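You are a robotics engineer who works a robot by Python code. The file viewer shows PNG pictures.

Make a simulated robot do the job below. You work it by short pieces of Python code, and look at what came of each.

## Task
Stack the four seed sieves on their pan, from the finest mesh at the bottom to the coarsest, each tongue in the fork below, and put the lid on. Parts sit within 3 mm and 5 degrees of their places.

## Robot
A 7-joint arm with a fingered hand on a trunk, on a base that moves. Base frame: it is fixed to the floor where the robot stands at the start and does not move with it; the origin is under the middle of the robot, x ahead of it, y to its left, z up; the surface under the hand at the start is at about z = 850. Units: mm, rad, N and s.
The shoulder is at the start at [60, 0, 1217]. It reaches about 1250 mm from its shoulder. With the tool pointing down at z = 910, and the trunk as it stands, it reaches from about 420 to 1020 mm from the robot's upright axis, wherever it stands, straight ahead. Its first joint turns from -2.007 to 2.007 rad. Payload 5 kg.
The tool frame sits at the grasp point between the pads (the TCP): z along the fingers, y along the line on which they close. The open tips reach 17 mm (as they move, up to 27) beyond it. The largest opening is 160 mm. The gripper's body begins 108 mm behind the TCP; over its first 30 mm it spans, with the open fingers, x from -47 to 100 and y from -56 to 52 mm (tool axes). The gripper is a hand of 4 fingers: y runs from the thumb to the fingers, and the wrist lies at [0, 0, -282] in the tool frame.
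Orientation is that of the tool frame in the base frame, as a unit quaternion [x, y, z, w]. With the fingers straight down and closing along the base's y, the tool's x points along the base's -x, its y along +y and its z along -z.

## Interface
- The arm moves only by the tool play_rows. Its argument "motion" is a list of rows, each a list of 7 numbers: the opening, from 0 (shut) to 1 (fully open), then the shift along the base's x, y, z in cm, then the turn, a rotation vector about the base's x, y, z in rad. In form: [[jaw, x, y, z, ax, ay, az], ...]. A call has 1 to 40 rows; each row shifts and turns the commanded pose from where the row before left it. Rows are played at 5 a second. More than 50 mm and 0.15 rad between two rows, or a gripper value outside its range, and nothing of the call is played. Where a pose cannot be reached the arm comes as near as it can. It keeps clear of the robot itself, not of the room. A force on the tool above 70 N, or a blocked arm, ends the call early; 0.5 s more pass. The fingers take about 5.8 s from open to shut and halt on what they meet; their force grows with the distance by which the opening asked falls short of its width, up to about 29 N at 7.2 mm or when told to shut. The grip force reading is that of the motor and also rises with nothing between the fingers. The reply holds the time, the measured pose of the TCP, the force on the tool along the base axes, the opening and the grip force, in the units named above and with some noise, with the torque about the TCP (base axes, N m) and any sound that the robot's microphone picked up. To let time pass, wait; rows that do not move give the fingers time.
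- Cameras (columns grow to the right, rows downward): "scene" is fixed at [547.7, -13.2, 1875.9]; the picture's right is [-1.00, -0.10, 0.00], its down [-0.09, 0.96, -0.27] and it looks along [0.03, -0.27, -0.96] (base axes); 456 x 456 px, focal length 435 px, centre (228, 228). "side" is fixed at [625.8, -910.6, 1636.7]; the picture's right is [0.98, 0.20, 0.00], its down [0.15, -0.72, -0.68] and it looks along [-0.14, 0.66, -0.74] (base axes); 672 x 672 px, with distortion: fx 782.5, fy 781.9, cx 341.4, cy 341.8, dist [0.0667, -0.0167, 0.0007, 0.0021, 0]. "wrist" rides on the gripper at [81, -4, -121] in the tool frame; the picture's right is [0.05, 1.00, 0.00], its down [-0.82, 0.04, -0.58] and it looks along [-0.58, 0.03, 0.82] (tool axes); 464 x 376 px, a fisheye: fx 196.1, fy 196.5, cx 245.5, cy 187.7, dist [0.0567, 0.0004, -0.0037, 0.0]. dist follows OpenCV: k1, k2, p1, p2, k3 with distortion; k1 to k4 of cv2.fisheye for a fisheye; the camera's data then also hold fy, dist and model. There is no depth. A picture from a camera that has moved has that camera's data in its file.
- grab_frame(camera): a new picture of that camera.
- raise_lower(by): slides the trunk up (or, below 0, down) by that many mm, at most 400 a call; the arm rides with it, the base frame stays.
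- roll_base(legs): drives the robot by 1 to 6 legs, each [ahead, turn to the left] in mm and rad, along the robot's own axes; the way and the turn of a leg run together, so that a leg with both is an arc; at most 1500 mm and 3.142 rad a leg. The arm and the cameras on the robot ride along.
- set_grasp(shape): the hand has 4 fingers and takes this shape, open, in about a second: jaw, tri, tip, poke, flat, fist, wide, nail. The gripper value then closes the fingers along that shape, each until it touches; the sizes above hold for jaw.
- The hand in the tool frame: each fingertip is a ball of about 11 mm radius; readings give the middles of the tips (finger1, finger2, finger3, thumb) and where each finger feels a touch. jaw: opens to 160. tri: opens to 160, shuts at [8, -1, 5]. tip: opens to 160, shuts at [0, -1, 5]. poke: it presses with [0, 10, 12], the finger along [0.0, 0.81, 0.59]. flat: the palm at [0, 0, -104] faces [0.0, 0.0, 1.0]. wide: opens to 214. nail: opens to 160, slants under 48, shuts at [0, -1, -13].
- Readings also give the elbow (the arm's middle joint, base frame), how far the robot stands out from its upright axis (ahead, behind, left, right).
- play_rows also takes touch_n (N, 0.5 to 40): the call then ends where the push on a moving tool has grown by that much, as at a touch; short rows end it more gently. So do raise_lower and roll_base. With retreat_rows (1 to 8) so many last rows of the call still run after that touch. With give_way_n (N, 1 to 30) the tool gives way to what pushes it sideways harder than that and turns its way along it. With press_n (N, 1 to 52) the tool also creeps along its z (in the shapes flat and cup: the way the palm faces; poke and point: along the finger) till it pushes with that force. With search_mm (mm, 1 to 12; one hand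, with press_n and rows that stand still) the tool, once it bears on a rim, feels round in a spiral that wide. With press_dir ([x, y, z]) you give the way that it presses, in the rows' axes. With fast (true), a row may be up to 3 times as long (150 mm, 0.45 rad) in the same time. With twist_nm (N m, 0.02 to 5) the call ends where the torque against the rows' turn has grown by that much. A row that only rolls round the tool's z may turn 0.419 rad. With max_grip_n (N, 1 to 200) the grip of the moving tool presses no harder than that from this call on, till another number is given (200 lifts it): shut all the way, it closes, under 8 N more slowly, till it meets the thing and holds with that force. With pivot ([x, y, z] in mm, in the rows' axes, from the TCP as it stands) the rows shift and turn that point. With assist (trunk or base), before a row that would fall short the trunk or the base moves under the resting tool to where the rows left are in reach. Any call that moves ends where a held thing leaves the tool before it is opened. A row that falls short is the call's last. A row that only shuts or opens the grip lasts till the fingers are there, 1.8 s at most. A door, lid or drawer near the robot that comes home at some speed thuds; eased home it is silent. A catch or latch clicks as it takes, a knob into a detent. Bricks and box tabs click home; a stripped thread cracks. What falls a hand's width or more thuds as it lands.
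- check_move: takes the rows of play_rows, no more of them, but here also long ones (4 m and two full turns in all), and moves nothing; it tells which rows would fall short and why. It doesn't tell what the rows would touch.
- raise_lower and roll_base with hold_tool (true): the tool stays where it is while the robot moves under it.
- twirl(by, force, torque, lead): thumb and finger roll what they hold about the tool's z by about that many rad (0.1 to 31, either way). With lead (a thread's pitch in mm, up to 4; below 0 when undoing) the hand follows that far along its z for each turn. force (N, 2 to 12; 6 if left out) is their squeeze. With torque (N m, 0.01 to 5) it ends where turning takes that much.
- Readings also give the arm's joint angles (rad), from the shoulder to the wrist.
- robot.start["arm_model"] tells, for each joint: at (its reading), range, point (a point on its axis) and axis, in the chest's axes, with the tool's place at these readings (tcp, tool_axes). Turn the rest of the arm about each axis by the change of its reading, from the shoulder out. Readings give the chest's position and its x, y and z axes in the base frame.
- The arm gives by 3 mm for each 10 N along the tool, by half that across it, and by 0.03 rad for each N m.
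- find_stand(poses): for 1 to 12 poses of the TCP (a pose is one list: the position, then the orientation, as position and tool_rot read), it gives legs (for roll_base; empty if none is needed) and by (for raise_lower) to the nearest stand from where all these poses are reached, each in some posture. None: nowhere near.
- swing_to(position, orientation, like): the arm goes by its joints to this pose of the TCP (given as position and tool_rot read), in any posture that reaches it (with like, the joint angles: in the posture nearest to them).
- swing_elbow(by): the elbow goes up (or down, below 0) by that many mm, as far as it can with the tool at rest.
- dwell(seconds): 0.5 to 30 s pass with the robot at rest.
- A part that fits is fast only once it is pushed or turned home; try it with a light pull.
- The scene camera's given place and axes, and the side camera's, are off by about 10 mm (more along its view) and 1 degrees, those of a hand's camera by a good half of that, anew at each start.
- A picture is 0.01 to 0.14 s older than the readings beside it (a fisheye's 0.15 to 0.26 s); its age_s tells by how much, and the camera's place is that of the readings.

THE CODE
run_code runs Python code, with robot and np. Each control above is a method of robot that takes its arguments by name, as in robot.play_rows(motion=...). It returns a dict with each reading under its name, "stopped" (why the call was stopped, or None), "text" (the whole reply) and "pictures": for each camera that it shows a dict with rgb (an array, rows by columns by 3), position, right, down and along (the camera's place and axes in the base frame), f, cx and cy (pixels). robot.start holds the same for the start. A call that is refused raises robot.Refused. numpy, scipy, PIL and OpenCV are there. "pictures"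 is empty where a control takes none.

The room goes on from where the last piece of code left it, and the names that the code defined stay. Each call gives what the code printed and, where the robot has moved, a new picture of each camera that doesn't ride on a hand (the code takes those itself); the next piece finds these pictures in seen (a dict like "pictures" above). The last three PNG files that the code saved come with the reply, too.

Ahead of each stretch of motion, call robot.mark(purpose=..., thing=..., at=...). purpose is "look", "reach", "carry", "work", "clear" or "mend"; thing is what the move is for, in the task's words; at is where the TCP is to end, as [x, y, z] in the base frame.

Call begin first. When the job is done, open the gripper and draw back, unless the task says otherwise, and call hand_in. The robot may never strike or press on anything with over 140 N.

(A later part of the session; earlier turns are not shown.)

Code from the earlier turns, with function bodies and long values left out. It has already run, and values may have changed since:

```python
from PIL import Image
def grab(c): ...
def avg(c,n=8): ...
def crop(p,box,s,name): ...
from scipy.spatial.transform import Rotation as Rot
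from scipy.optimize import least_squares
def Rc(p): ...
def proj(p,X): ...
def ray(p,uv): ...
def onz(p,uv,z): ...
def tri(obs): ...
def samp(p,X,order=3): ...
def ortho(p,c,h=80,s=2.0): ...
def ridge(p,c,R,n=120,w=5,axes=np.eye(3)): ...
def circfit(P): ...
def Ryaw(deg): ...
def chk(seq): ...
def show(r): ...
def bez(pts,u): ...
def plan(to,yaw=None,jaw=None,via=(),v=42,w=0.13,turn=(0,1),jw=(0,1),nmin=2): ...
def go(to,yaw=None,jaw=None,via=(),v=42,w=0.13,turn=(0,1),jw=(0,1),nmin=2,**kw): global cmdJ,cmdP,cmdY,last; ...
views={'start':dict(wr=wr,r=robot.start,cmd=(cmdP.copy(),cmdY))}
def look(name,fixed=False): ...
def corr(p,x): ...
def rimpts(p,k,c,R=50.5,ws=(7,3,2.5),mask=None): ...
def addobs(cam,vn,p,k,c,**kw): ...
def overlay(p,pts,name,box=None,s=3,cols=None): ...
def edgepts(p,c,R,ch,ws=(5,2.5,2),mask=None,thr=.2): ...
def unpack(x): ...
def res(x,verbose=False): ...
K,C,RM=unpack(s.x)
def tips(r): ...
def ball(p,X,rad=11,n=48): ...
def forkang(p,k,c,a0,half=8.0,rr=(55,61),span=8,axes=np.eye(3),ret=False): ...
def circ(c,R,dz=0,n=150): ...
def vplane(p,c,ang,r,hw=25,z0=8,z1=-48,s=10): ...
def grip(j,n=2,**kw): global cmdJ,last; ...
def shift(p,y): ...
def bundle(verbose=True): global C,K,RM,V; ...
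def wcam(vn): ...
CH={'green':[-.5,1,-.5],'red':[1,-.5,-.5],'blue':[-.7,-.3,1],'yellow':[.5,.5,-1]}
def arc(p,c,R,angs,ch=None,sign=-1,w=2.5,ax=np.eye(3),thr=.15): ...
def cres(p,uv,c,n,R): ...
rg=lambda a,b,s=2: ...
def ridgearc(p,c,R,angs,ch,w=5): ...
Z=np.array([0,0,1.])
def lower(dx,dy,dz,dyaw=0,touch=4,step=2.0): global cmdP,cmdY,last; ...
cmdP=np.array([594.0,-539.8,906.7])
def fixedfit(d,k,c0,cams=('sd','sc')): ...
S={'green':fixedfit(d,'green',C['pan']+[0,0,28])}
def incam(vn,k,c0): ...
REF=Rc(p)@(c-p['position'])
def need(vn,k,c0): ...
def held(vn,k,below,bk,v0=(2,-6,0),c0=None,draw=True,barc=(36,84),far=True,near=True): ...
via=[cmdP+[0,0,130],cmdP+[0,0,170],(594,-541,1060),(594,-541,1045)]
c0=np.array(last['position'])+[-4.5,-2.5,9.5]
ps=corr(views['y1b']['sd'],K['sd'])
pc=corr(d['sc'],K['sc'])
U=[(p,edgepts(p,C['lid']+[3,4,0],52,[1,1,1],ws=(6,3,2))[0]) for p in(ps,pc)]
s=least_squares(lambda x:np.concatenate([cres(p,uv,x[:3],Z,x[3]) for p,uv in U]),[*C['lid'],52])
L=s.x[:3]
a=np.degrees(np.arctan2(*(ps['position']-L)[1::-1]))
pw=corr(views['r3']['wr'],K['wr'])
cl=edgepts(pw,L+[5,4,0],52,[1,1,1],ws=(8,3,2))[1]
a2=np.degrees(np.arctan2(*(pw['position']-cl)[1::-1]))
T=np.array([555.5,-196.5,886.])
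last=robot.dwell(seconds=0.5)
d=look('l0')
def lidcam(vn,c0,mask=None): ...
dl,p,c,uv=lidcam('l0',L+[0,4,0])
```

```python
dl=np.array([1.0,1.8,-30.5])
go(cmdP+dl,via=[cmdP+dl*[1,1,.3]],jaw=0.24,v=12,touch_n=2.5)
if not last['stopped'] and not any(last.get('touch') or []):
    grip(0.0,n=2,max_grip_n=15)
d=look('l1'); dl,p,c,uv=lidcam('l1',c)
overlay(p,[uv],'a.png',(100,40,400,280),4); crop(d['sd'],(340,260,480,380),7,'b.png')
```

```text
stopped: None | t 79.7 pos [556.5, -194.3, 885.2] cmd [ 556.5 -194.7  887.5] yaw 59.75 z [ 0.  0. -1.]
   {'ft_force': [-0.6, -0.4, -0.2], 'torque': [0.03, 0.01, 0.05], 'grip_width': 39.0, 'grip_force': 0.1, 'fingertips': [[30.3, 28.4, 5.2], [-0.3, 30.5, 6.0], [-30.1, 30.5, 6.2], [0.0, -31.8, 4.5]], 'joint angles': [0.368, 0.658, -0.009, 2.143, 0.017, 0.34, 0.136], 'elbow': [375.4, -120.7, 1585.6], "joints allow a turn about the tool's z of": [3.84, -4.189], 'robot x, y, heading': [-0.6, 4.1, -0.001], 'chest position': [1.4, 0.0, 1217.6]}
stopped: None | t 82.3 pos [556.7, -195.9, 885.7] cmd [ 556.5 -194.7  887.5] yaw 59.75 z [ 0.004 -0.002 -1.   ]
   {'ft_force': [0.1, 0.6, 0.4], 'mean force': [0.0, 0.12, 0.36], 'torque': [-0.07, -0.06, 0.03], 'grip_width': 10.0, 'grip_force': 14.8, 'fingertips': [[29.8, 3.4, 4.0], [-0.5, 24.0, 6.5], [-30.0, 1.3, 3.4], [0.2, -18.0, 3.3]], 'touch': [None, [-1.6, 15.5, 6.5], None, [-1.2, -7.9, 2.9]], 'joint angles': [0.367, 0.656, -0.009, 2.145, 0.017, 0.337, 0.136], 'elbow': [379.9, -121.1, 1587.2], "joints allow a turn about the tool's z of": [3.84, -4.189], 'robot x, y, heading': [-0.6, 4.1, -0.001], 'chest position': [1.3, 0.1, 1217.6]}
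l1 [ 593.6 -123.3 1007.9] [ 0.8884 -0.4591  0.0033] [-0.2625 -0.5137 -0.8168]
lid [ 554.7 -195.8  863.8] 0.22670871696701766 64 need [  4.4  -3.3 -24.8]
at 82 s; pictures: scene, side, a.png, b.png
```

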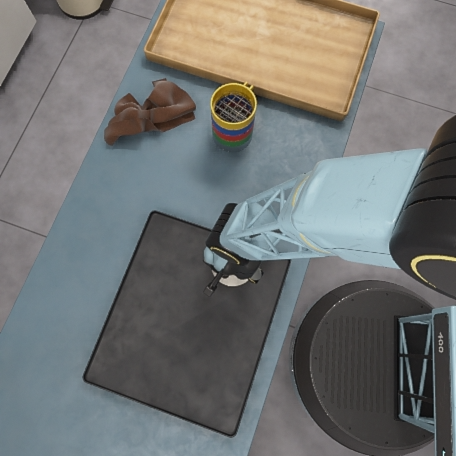

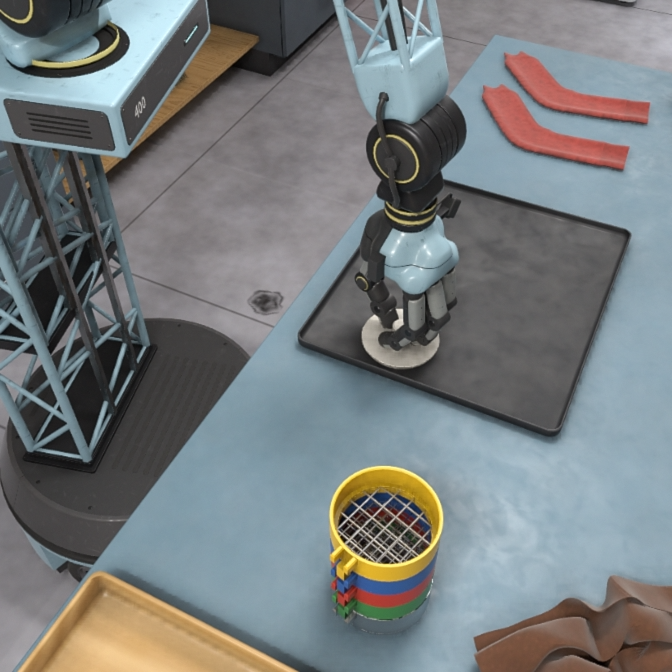

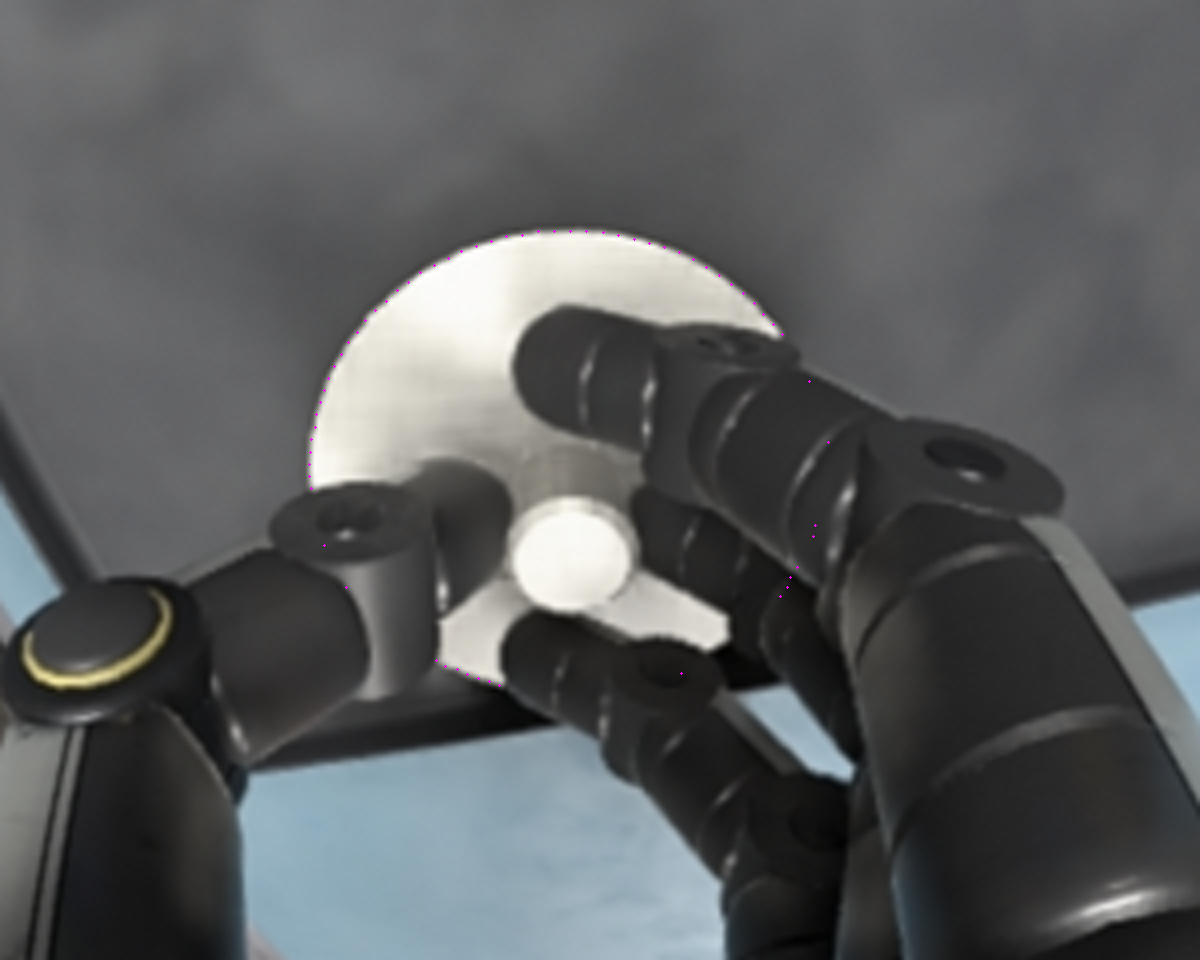

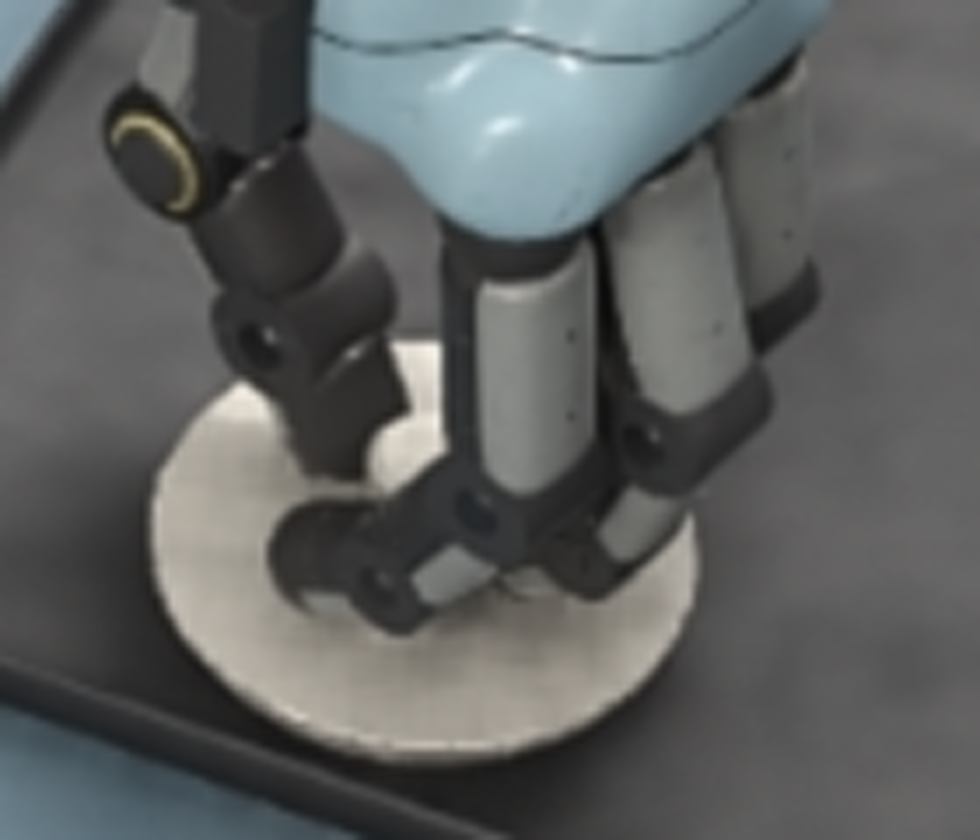

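```python
robot.mark(purpose='carry',thing='lid',at=[590,-539,1020])
go((589.0,-538,1045),via=[cmdP+[0,0,150],cmdP+[0,0,200],(589,-538,1100),(589,-538,1085)],v=36)
last=robot.dwell(seconds=0.5); show(last)
d=look('l2')
crop(d['wr'],(100,40,400,280),4,'a.png'); crop(d['sd'],(305,440,465,645),6,'b.png'); crop(d['sc'],(195,60,275,155),11,'c.png')
```

```text
stopped: None | t 86.1 pos [589.3, -537.8, 1040.7] cmd [ 589. -538. 1045.] yaw 59.84 z [-0.001  0.002 -1.   ]
   {'ft_force': [-0.5, 0.5, -0.5], 'torque': [0.01, -0.02, -0.03], 'grip_width': 9.0, 'grip_force': 14.8, 'fingertips': [[29.8, 2.2, 3.1], [-0.5, 24.0, 6.5], [-30.3, -0.5, 2.6], [0.3, -17.1, 2.8]], 'touch': [None, [-0.7, 16.1, 6.0], None, [-1.5, -7.6, 4.1]], 'joint angles': [0.766, 0.719, -0.044, 1.497, 0.037, 0.927, -0.293], 'elbow': [320.7, -251.7, 1561.1], "joints allow a turn about the tool's z of": [3.84, -3.316], 'robot x, y, heading': [-0.6, 4.1, -0.001], 'chest position': [1.3, -0.1, 1217.9]}
stopped: None | t 86.6 pos [589.5, -537.8, 1041.1] cmd [ 589. -538. 1045.] yaw 59.85 z [-0.002 -0.001 -1.   ]
   {'ft_force': [1.1, 0.3, -0.7], 'mean force': [0.11, 0.12, -0.81], 'torque': [-0.02, 0.01, 0.04], 'grip_width': 9.0, 'grip_force': 15.2, 'fingertips': [[29.8, 2.2, 3.1], [-0.5, 24.0, 6.5], [-30.3, -0.5, 2.6], [0.3, -17.1, 2.8]], 'touch': [None, [-0.9, 15.6, 5.9], None, [-0.6, -7.0, 4.3]], 'joint angles': [0.766, 0.719, -0.044, 1.497, 0.037, 0.925, -0.293], 'elbow': [319.0, -252.5, 1564.1], 'robot x, y, heading': [-0.6, 4.1, -0.001], 'chest position': [1.3, -0.1, 1217.9]}
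l2 [ 626.1 -466.9 1162.9] [ 0.8901 -0.4557 -0.0007] [-0.2631 -0.5126 -0.8174]
at 87 s; pictures: scene, side, a.png, b.png, c.png
```

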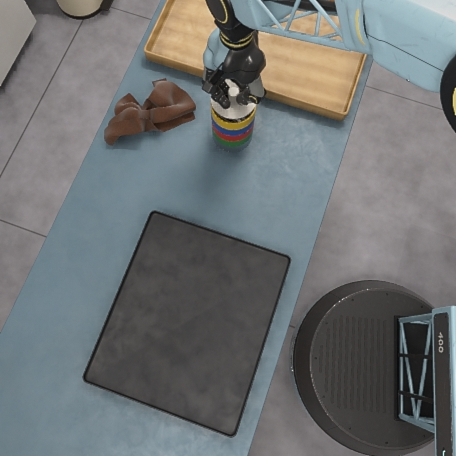

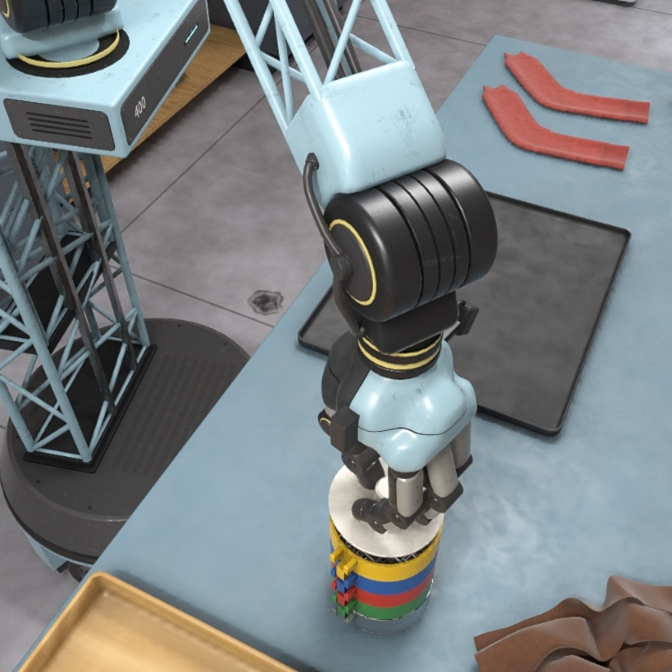

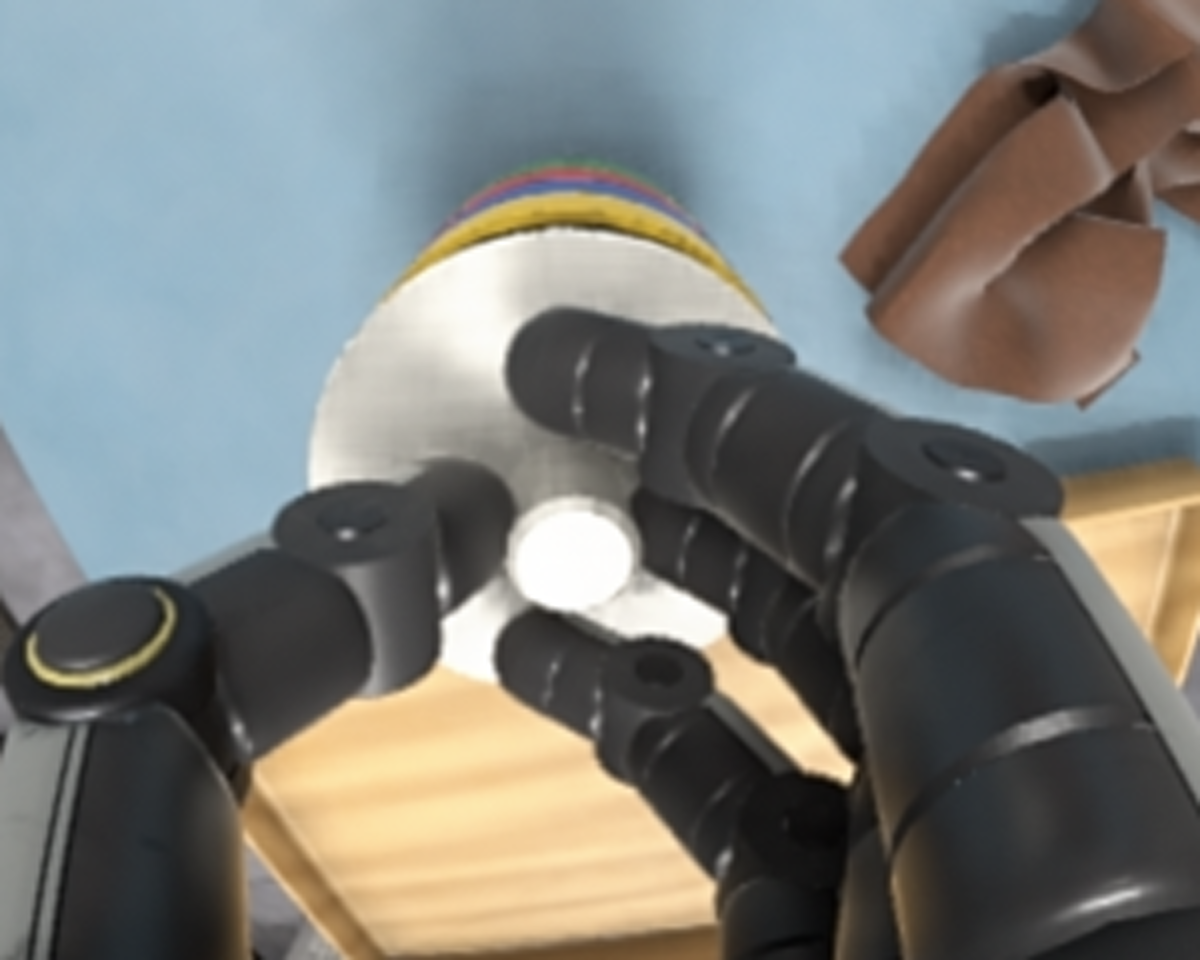

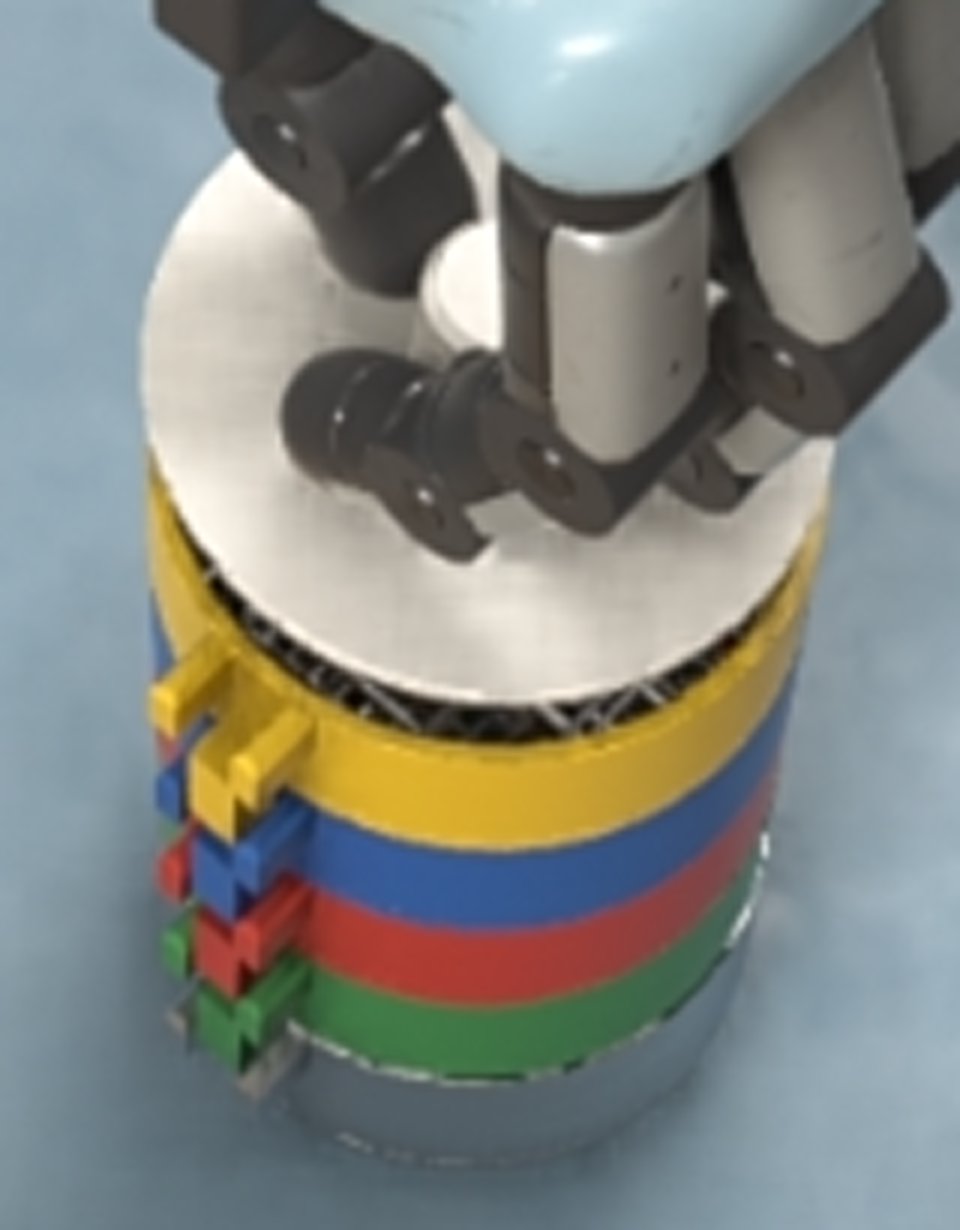

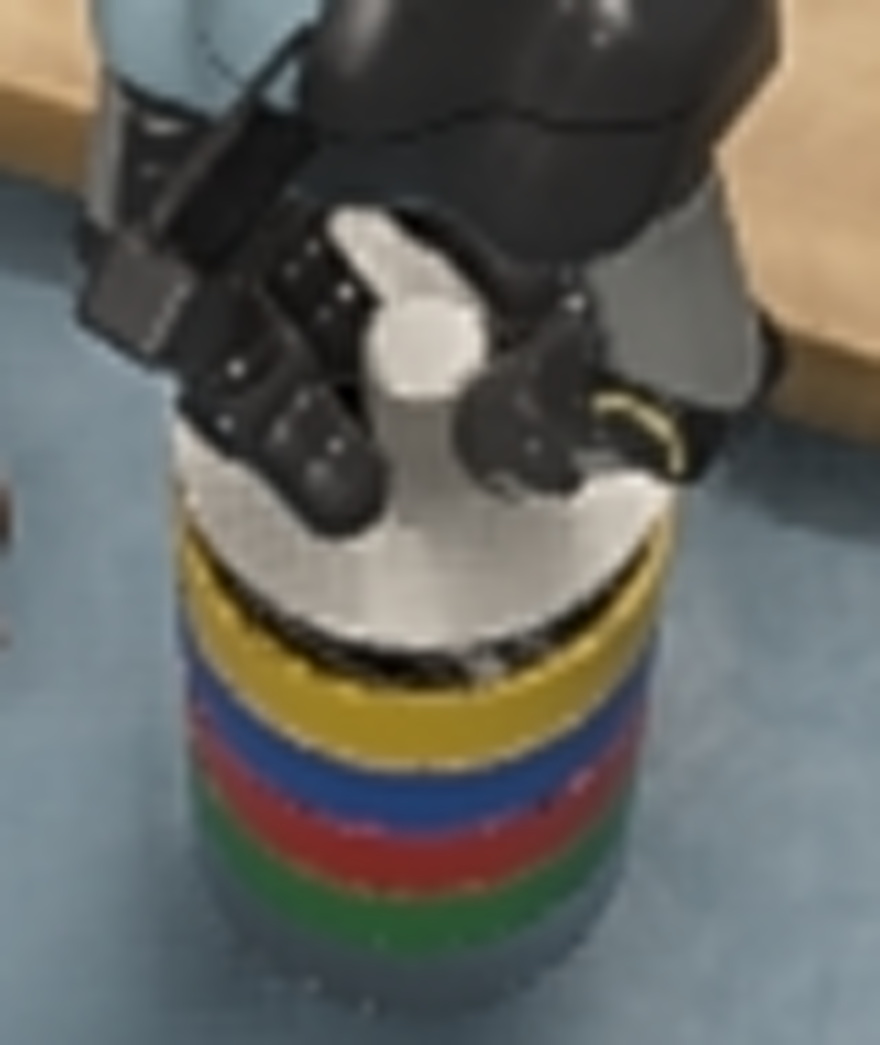

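```python
def lidfit(vn,c0,seated=False):
    d=views[vn]; pw0=corr(d['wr'],K['wr']); ps=corr(d['sd'],K['sd']); pc=corr(d['sc'],K['sc']); B=S['yellow']
    x=np.r_[c0,0,0,2.8,-4.5,-.5]
    for w in(4,2.5,2):
        ax=Rot.from_rotvec([x[3],x[4],0]).as_matrix().T; n=ax[2]; c=x[:3]; pw=shift(pw0,np.r_[x[5:8],0,0,0])
        E=[('s',0,arc(ps,c,52,rg(142,180),[1,0,0],-1,w,ax)),('s',3,arc(ps,c-3*n,52,rg(206,340),[0,0,1],-1,w,ax)),
           ('c',1,arc(pc,c,52,rg(25,155,4),[0,0,1],-1,w+1,ax)),
           ('w',0,arc(pw,c,52,rg(10,100),[0,0,1],-1,w,ax)),('w',0,arc(pw,c,52,rg(114,146),[1,0,-1],-1,w,ax)),
           ('w',0,arc(pw,c,52,np.r_[rg(206,218),rg(282,290)],[-1,0,1],-1,w,ax)),
           ('w',-1,arc(pw,B-Z*28,52,rg(30,90),CH['yellow'],-1,w))]
        def f(x,parts=False):
            n=Rot.from_rotvec([x[3],x[4],0]).apply([0,0,1]); P=dict(w=shift(pw0,np.r_[x[5:8],0,0,0]),s=ps,c=pc)
            o=[cres(P[cam],uv,B-Z*28 if m<0 else x[:3]-n*m,Z if m<0 else n,52.1) if len(uv) else np.zeros(1) for cam,m,uv in E]
            return o if parts else np.concatenate(o+[(x[5:8]-[2.8,-4.5,-.5])/2,x[3:5]/.06])
        x=least_squares(f,x,x_scale='jac',loss='soft_l1',f_scale=.5).x
    n=Rot.from_rotvec([x[3],x[4],0]).apply([0,0,1])
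    print('top',x[:3].round(2),'tilt',np.degrees(x[3:5]).round(2),'view',x[5:].round(1),[(len(o),round(float(np.median(o)),2)) for o in f(x,True)])
    off=x[:3]-n*10-B+[0,0,7]; print('from seat',off.round(2))
    overlay(ps,[e[2] for e in E if e[0]=='s']+[proj(ps,circ(B,50.5))],'a.png',(315,450,455,600),7,cols=[(255,0,255)]*2+[(255,0,0)])
    return off
off=lidfit('l2',S['yellow']+[0,0,24])
```

```text
top [ 589.4  -543.83 1016.55] tilt [0.52 3.28] view [ 2.9 -4.9  0.3] [(20, -0.11), (68, -0.09), (32, -0.09), (45, -0.02), (17, -0.01), (11, -0.09), (31, 0.08)]
from seat [-1.33 -0.16 20.1 ]
at 87 s; pictures: a.png
```

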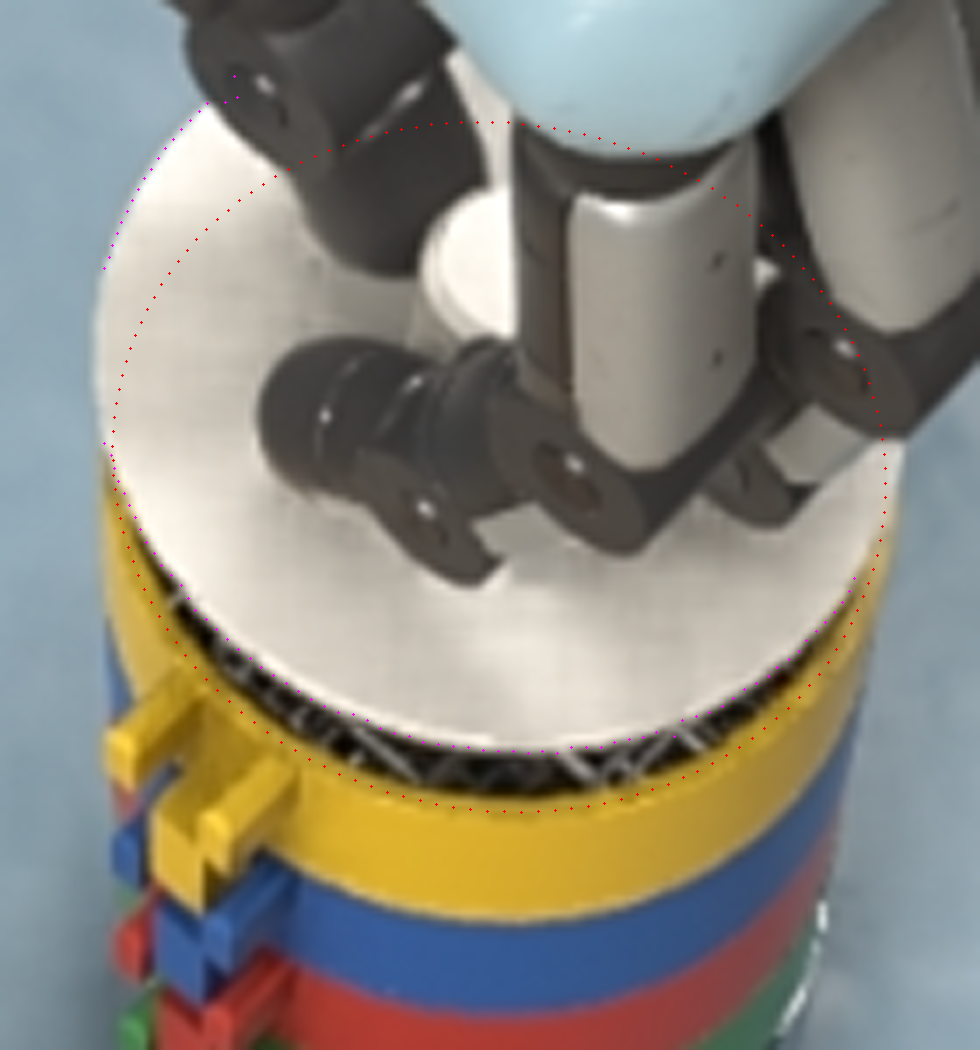

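```python
rv=np.radians([-0.7,-3.1,0])/3
last=robot.play_rows(motion=[[0,0.025,0.01,-0.3,*map(float,rv)]]*3+[[0,0,0,0,0,0,0]]*2,pivot=[3.4,-2,-24]); show(last)
cmdP=np.array(last['position'])
d=look('l3'); off=lidfit('l3',S['yellow']+[0,0,14])
```

```text
stopped: None | t 87.7 pos [588.9, -538.6, 1033.0] cmd [ 589. -538. 1045.] yaw 59.77 z [ 0.051 -0.012 -0.999]
   {'ft_force': [0.9, 0.7, -1.4], 'mean force': [0.22, -0.31, 0.05], 'torque': [-0.02, 0.02, -0.04], 'grip_width': 8.2, 'grip_force': 15.4, 'fingertips': [[29.8, 2.2, 3.1], [-0.3, 24.2, 5.7], [-30.3, -0.5, 2.6], [-0.3, -17.7, 4.2]], 'touch': [None, [-1.0, 15.4, 6.6], None, [0.0, -7.5, 4.1]], 'joint angles': [0.785, 0.707, -0.026, 1.545, 0.059, 0.848, -0.316], 'elbow': [309.3, -252.1, 1569.8], "joints allow a turn about the tool's z of": [4.014, -3.491], 'robot x, y, heading': [-0.6, 4.1, -0.001], 'chest position': [1.3, -0.1, 1217.9]}
l3 [ 618.6 -465.6 1154.6] [ 0.8868 -0.4595  0.0499] [-0.2248 -0.523  -0.8221]
top [ 589.69 -543.93 1008.07] tilt [-1.5   0.31] view [ 3.6 -4.5  1. ] [(18, -0.27), (68, -0.11), (33, 0.1), (46, -0.34), (17, 0.09), (10, -0.19), (31, 0.41)]
from seat [-0.53 -0.61 11.6 ]
at 88 s; pictures: scene, side, a.png
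```

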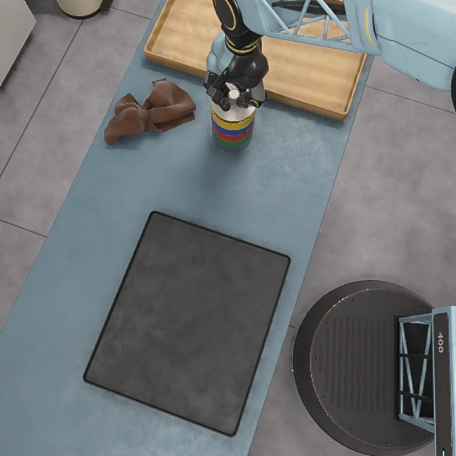

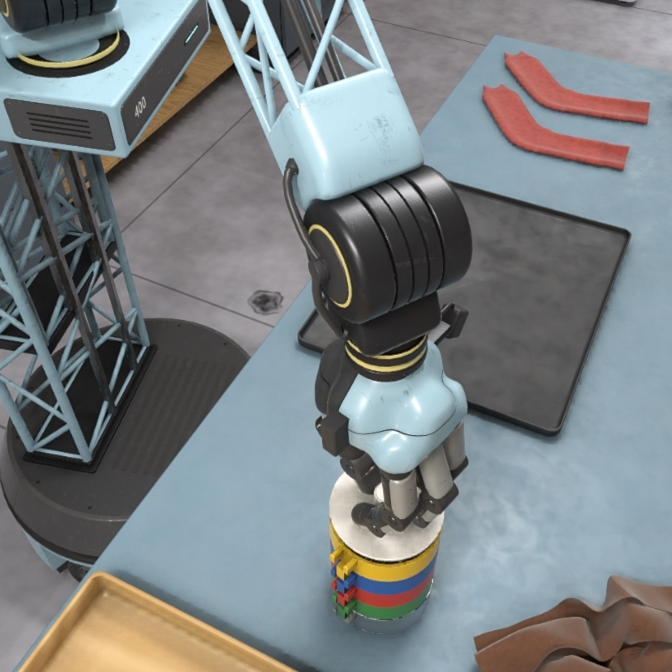

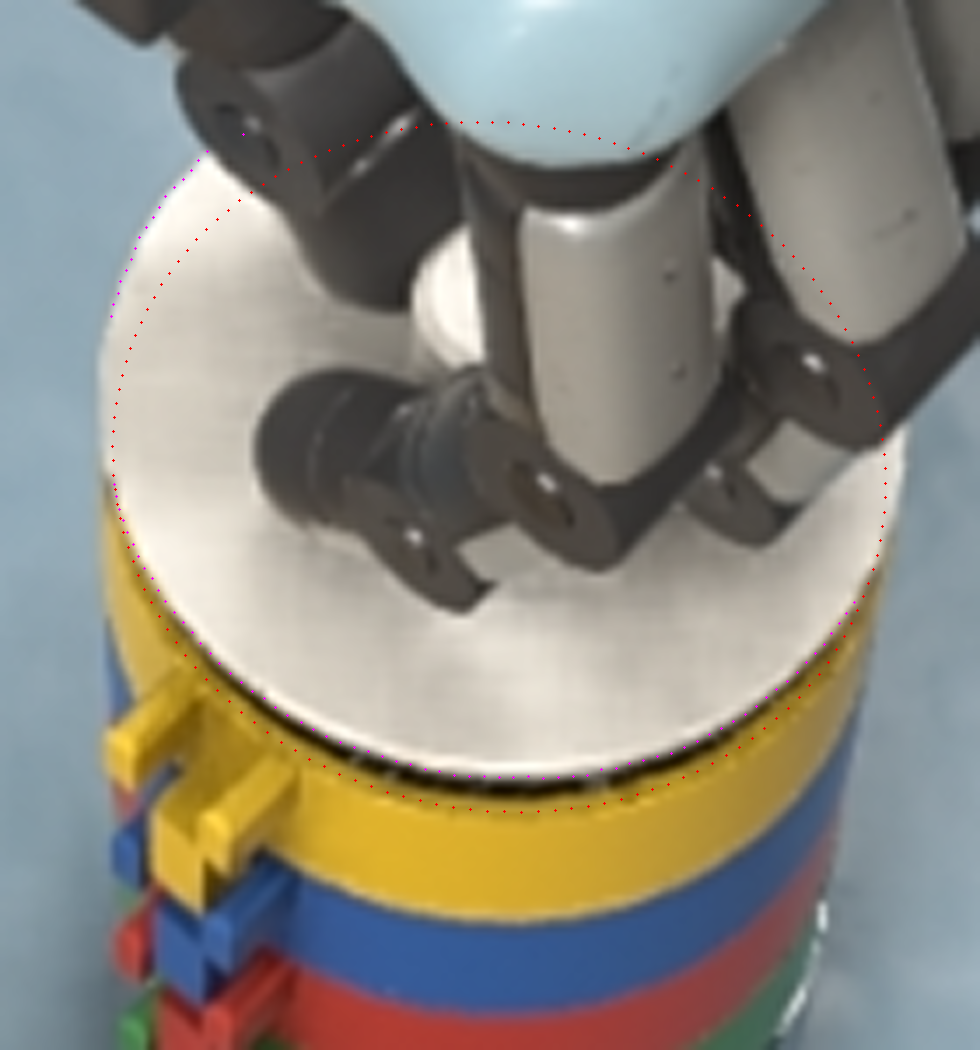

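```python
lower(0.4,0.5,16,touch=4,step=2.0)
d=look('l4'); off=lidfit('l4',S['yellow']+[0,0,4])
crop(d['wr'],(100,40,400,280),3,'b.png'); crop(d['sc'],(195,60,275,155),9,'c.png')
```

```text
stopped: stopped in row 8: the force on the tool changed by as much as was asked; the commanded pose now lies on the row's line, as far along as the tool got | t 89.9 pos [589.4, -537.6, 1020.3] cmd [ 589.3 -538.1 1020.3] yaw 59.77 z [ 0.05  -0.011 -0.999]
   {'ft_force': [0.2, -0.8, 0.9], 'torque': [0.05, 0.02, -0.01], 'grip_width': 5.5, 'grip_force': 15.3, 'fingertips': [[29.3, -0.7, 4.2], [-0.6, 24.3, 7.0], [-30.1, -0.5, 3.1], [0.1, -17.1, 3.6]], 'touch': [None, [-1.0, 16.2, 6.8], None, [-0.8, -8.7, 5.5]], 'joint angles': [0.785, 0.721, -0.024, 1.548, 0.061, 0.831, -0.318], 'elbow': [316.3, -256.0, 1563.4], "joints allow a turn about the tool's z of": [4.014, -3.491], 'robot x, y, heading': [-0.6, 4.1, -0.001], 'chest position': [1.2, -0.1, 1217.9], 'stopped in row 8': "the force on the tool changed by as much as was asked; the commanded pose now lies on the row's line, as far along as the tool got"}
l4 [ 620.2 -463.3 1143.4] [ 0.888  -0.457   0.0513] [-0.2216 -0.523  -0.823 ]
top [ 591.05 -543.11  996.14] tilt [-1.22 -0.32] view [ 2.6 -5.8 -0.4] [(18, -0.16), (68, -0.2), (33, 0.09), (46, -0.21), (17, 0.2), (11, -0.03), (31, 0.3)]
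from seat [ 0.94  0.25 -0.33]
at 90 s; pictures: scene, side, a.png, b.png, c.png
```

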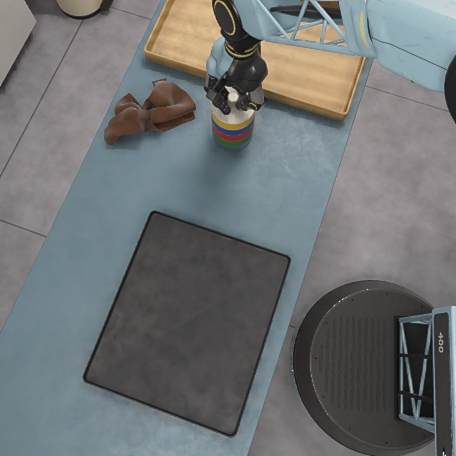

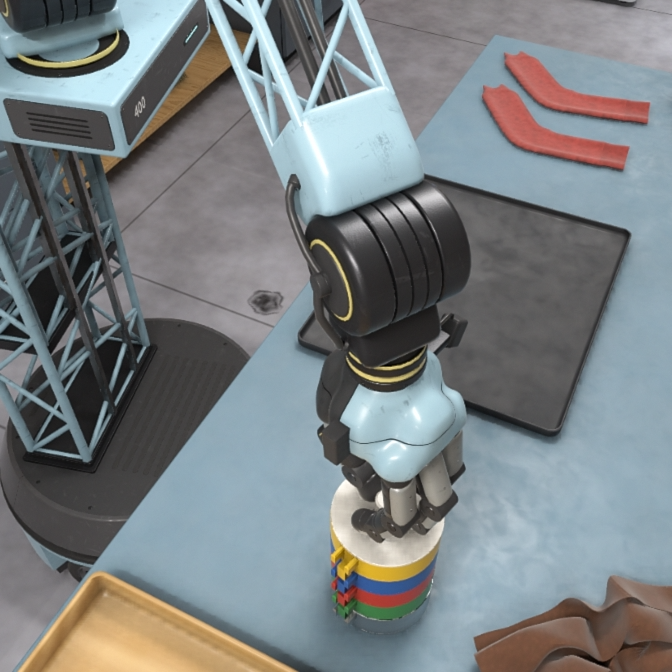

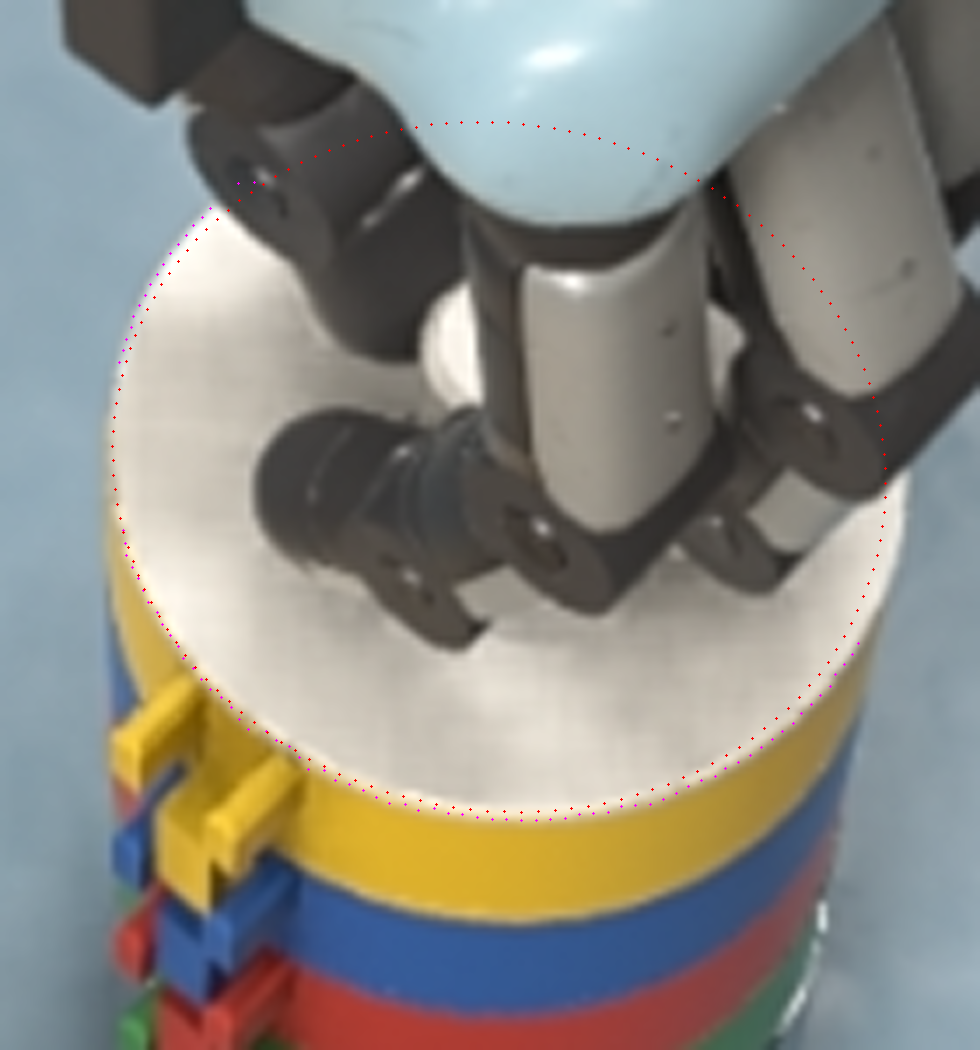

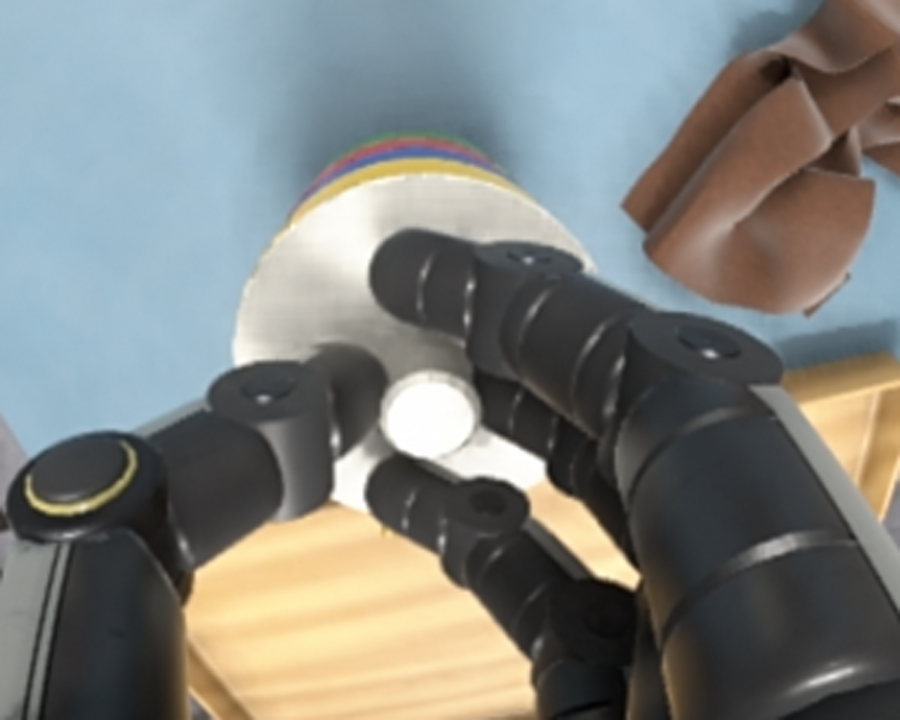

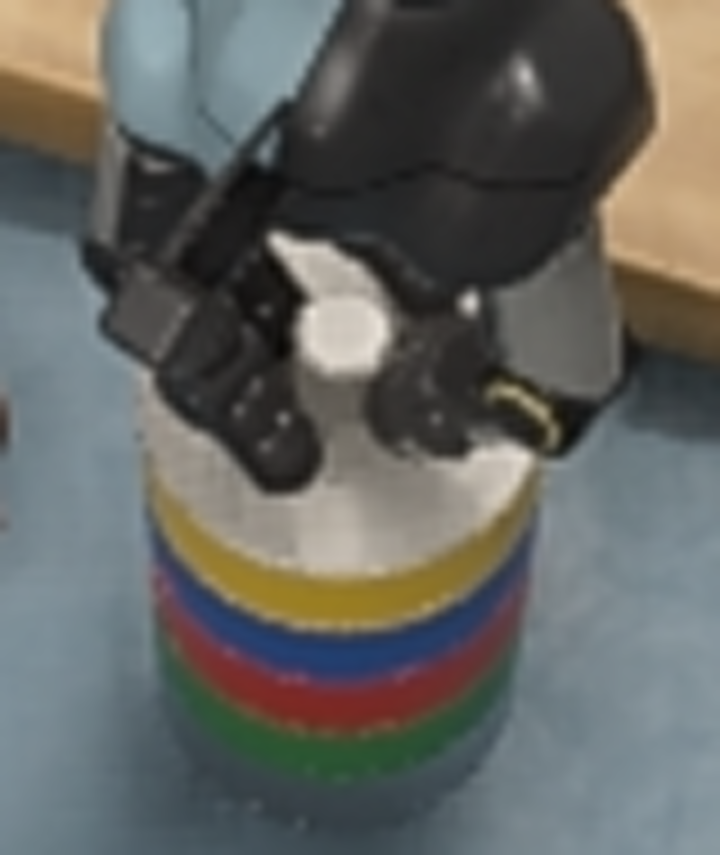

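```python
robot.mark(purpose='clear',thing='lid',at=[470,-560,1150])
grip(0.25,n=1)
go((470,-560,1150),jaw=0.6,via=[cmdP+[0,0,90],cmdP+[0,0,120]],jw=(0.3,1),v=30)
last=robot.dwell(seconds=0.5)
d=look('end'); ps=corr(d['sd'],K['sd']); pc=corr(d['sc'],K['sc'])
c=np.array([591,-543.2,996.3])
E=[(ps,0,arc(ps,c,52,rg(5,175),[1,0,0],-1,2.5)),(ps,3,arc(ps,c-3*Z,52,rg(200,345),[0,0,1],-1,2.5)),(pc,1,arc(pc,c,52,rg(0,356,4),[0,0,1],-1,3))]
s=least_squares(lambda x:np.concatenate([cres(p,uv,x[:3]-m*Z,Z,x[3]) for p,m,uv in E]),[*c,52],loss='soft_l1',f_scale=.5); print('lid',s.x,np.median(abs(s.fun))); print(C['pan'],S)
crop(ps,(315,455,455,645),6,'a.png'); crop(pc,(195,65,275,160),9,'b.png'); crop(d['wr'],(0,0,464,376),2.5,'c.png')
```

```text
stopped: None | t 92.6 pos [591.0, -537.7, 1021.0] cmd [ 589.3 -538.1 1020.3] yaw 59.77 z [ 0.05  -0.011 -0.999]
   {'ft_force': [-0.7, 0.0, 2.2], 'mean force': [-0.09, 0.02, 1.66], 'torque': [0.03, 0.1, 0.03], 'grip_width': 41.5, 'grip_force': 0.0, 'fingertips': [[30.6, 30.4, 6.3], [0.0, 30.3, 5.7], [-29.5, 29.9, 6.5], [-0.1, -33.8, 3.8]], 'touch': [None, None, None, [-8.7, -39.1, 19.4]], 'joint angles': [0.785, 0.721, -0.026, 1.546, 0.061, 0.834, -0.316], 'elbow': [316.3, -256.0, 1563.4], "joints allow a turn about the tool's z of": [4.014, -3.491], 'robot x, y, heading': [-0.6, 4.1, -0.001], 'chest position': [1.1, 0.0, 1217.9]}
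stopped: None | t 95.0 pos [469.9, -559.1, 1150.4] cmd [ 470. -560. 1150.] yaw 59.93 z [ 0.053 -0.011 -0.999]
   {'ft_force': [-0.2, 0.0, -0.5], 'torque': [0.01, -0.01, 0.01], 'grip_width': 81.5, 'grip_force': 0.0, 'fingertips': [[30.2, 51.9, 6.1], [0.0, 51.5, 5.5], [-30.3, 51.8, 5.6], [0.3, -53.6, 4.0]], 'joint angles': [0.915, 0.48, -0.052, 1.655, 0.073, 0.969, -0.471], 'elbow': [219.7, -215.2, 1642.0], "joints allow a turn about the tool's z of": [4.189, -3.316], 'robot x, y, heading': [-0.6, 4.1, -0.001], 'chest position': [1.3, -0.2, 1217.9]}
end [ 502.2 -485.4 1272.3] [ 0.8883 -0.4565  0.0511] [-0.2212 -0.5225 -0.8234]
lid [ 591.6782 -543.5753  997.2277   51.9221] 0.43692916788533864
[ 591.3893 -543.2123  881.9932] {'green': array([ 591.1128, -542.5638,  909.6903]), 'red': array([ 590.8002, -542.7157,  937.8154]), 'blue': array([ 590.4208, -543.4308,  965.5901]), 'yellow': array([ 590.1579, -543.5723,  993.4676])}
at 96 s; pictures: scene, side, a.png, b.png, c.png
```

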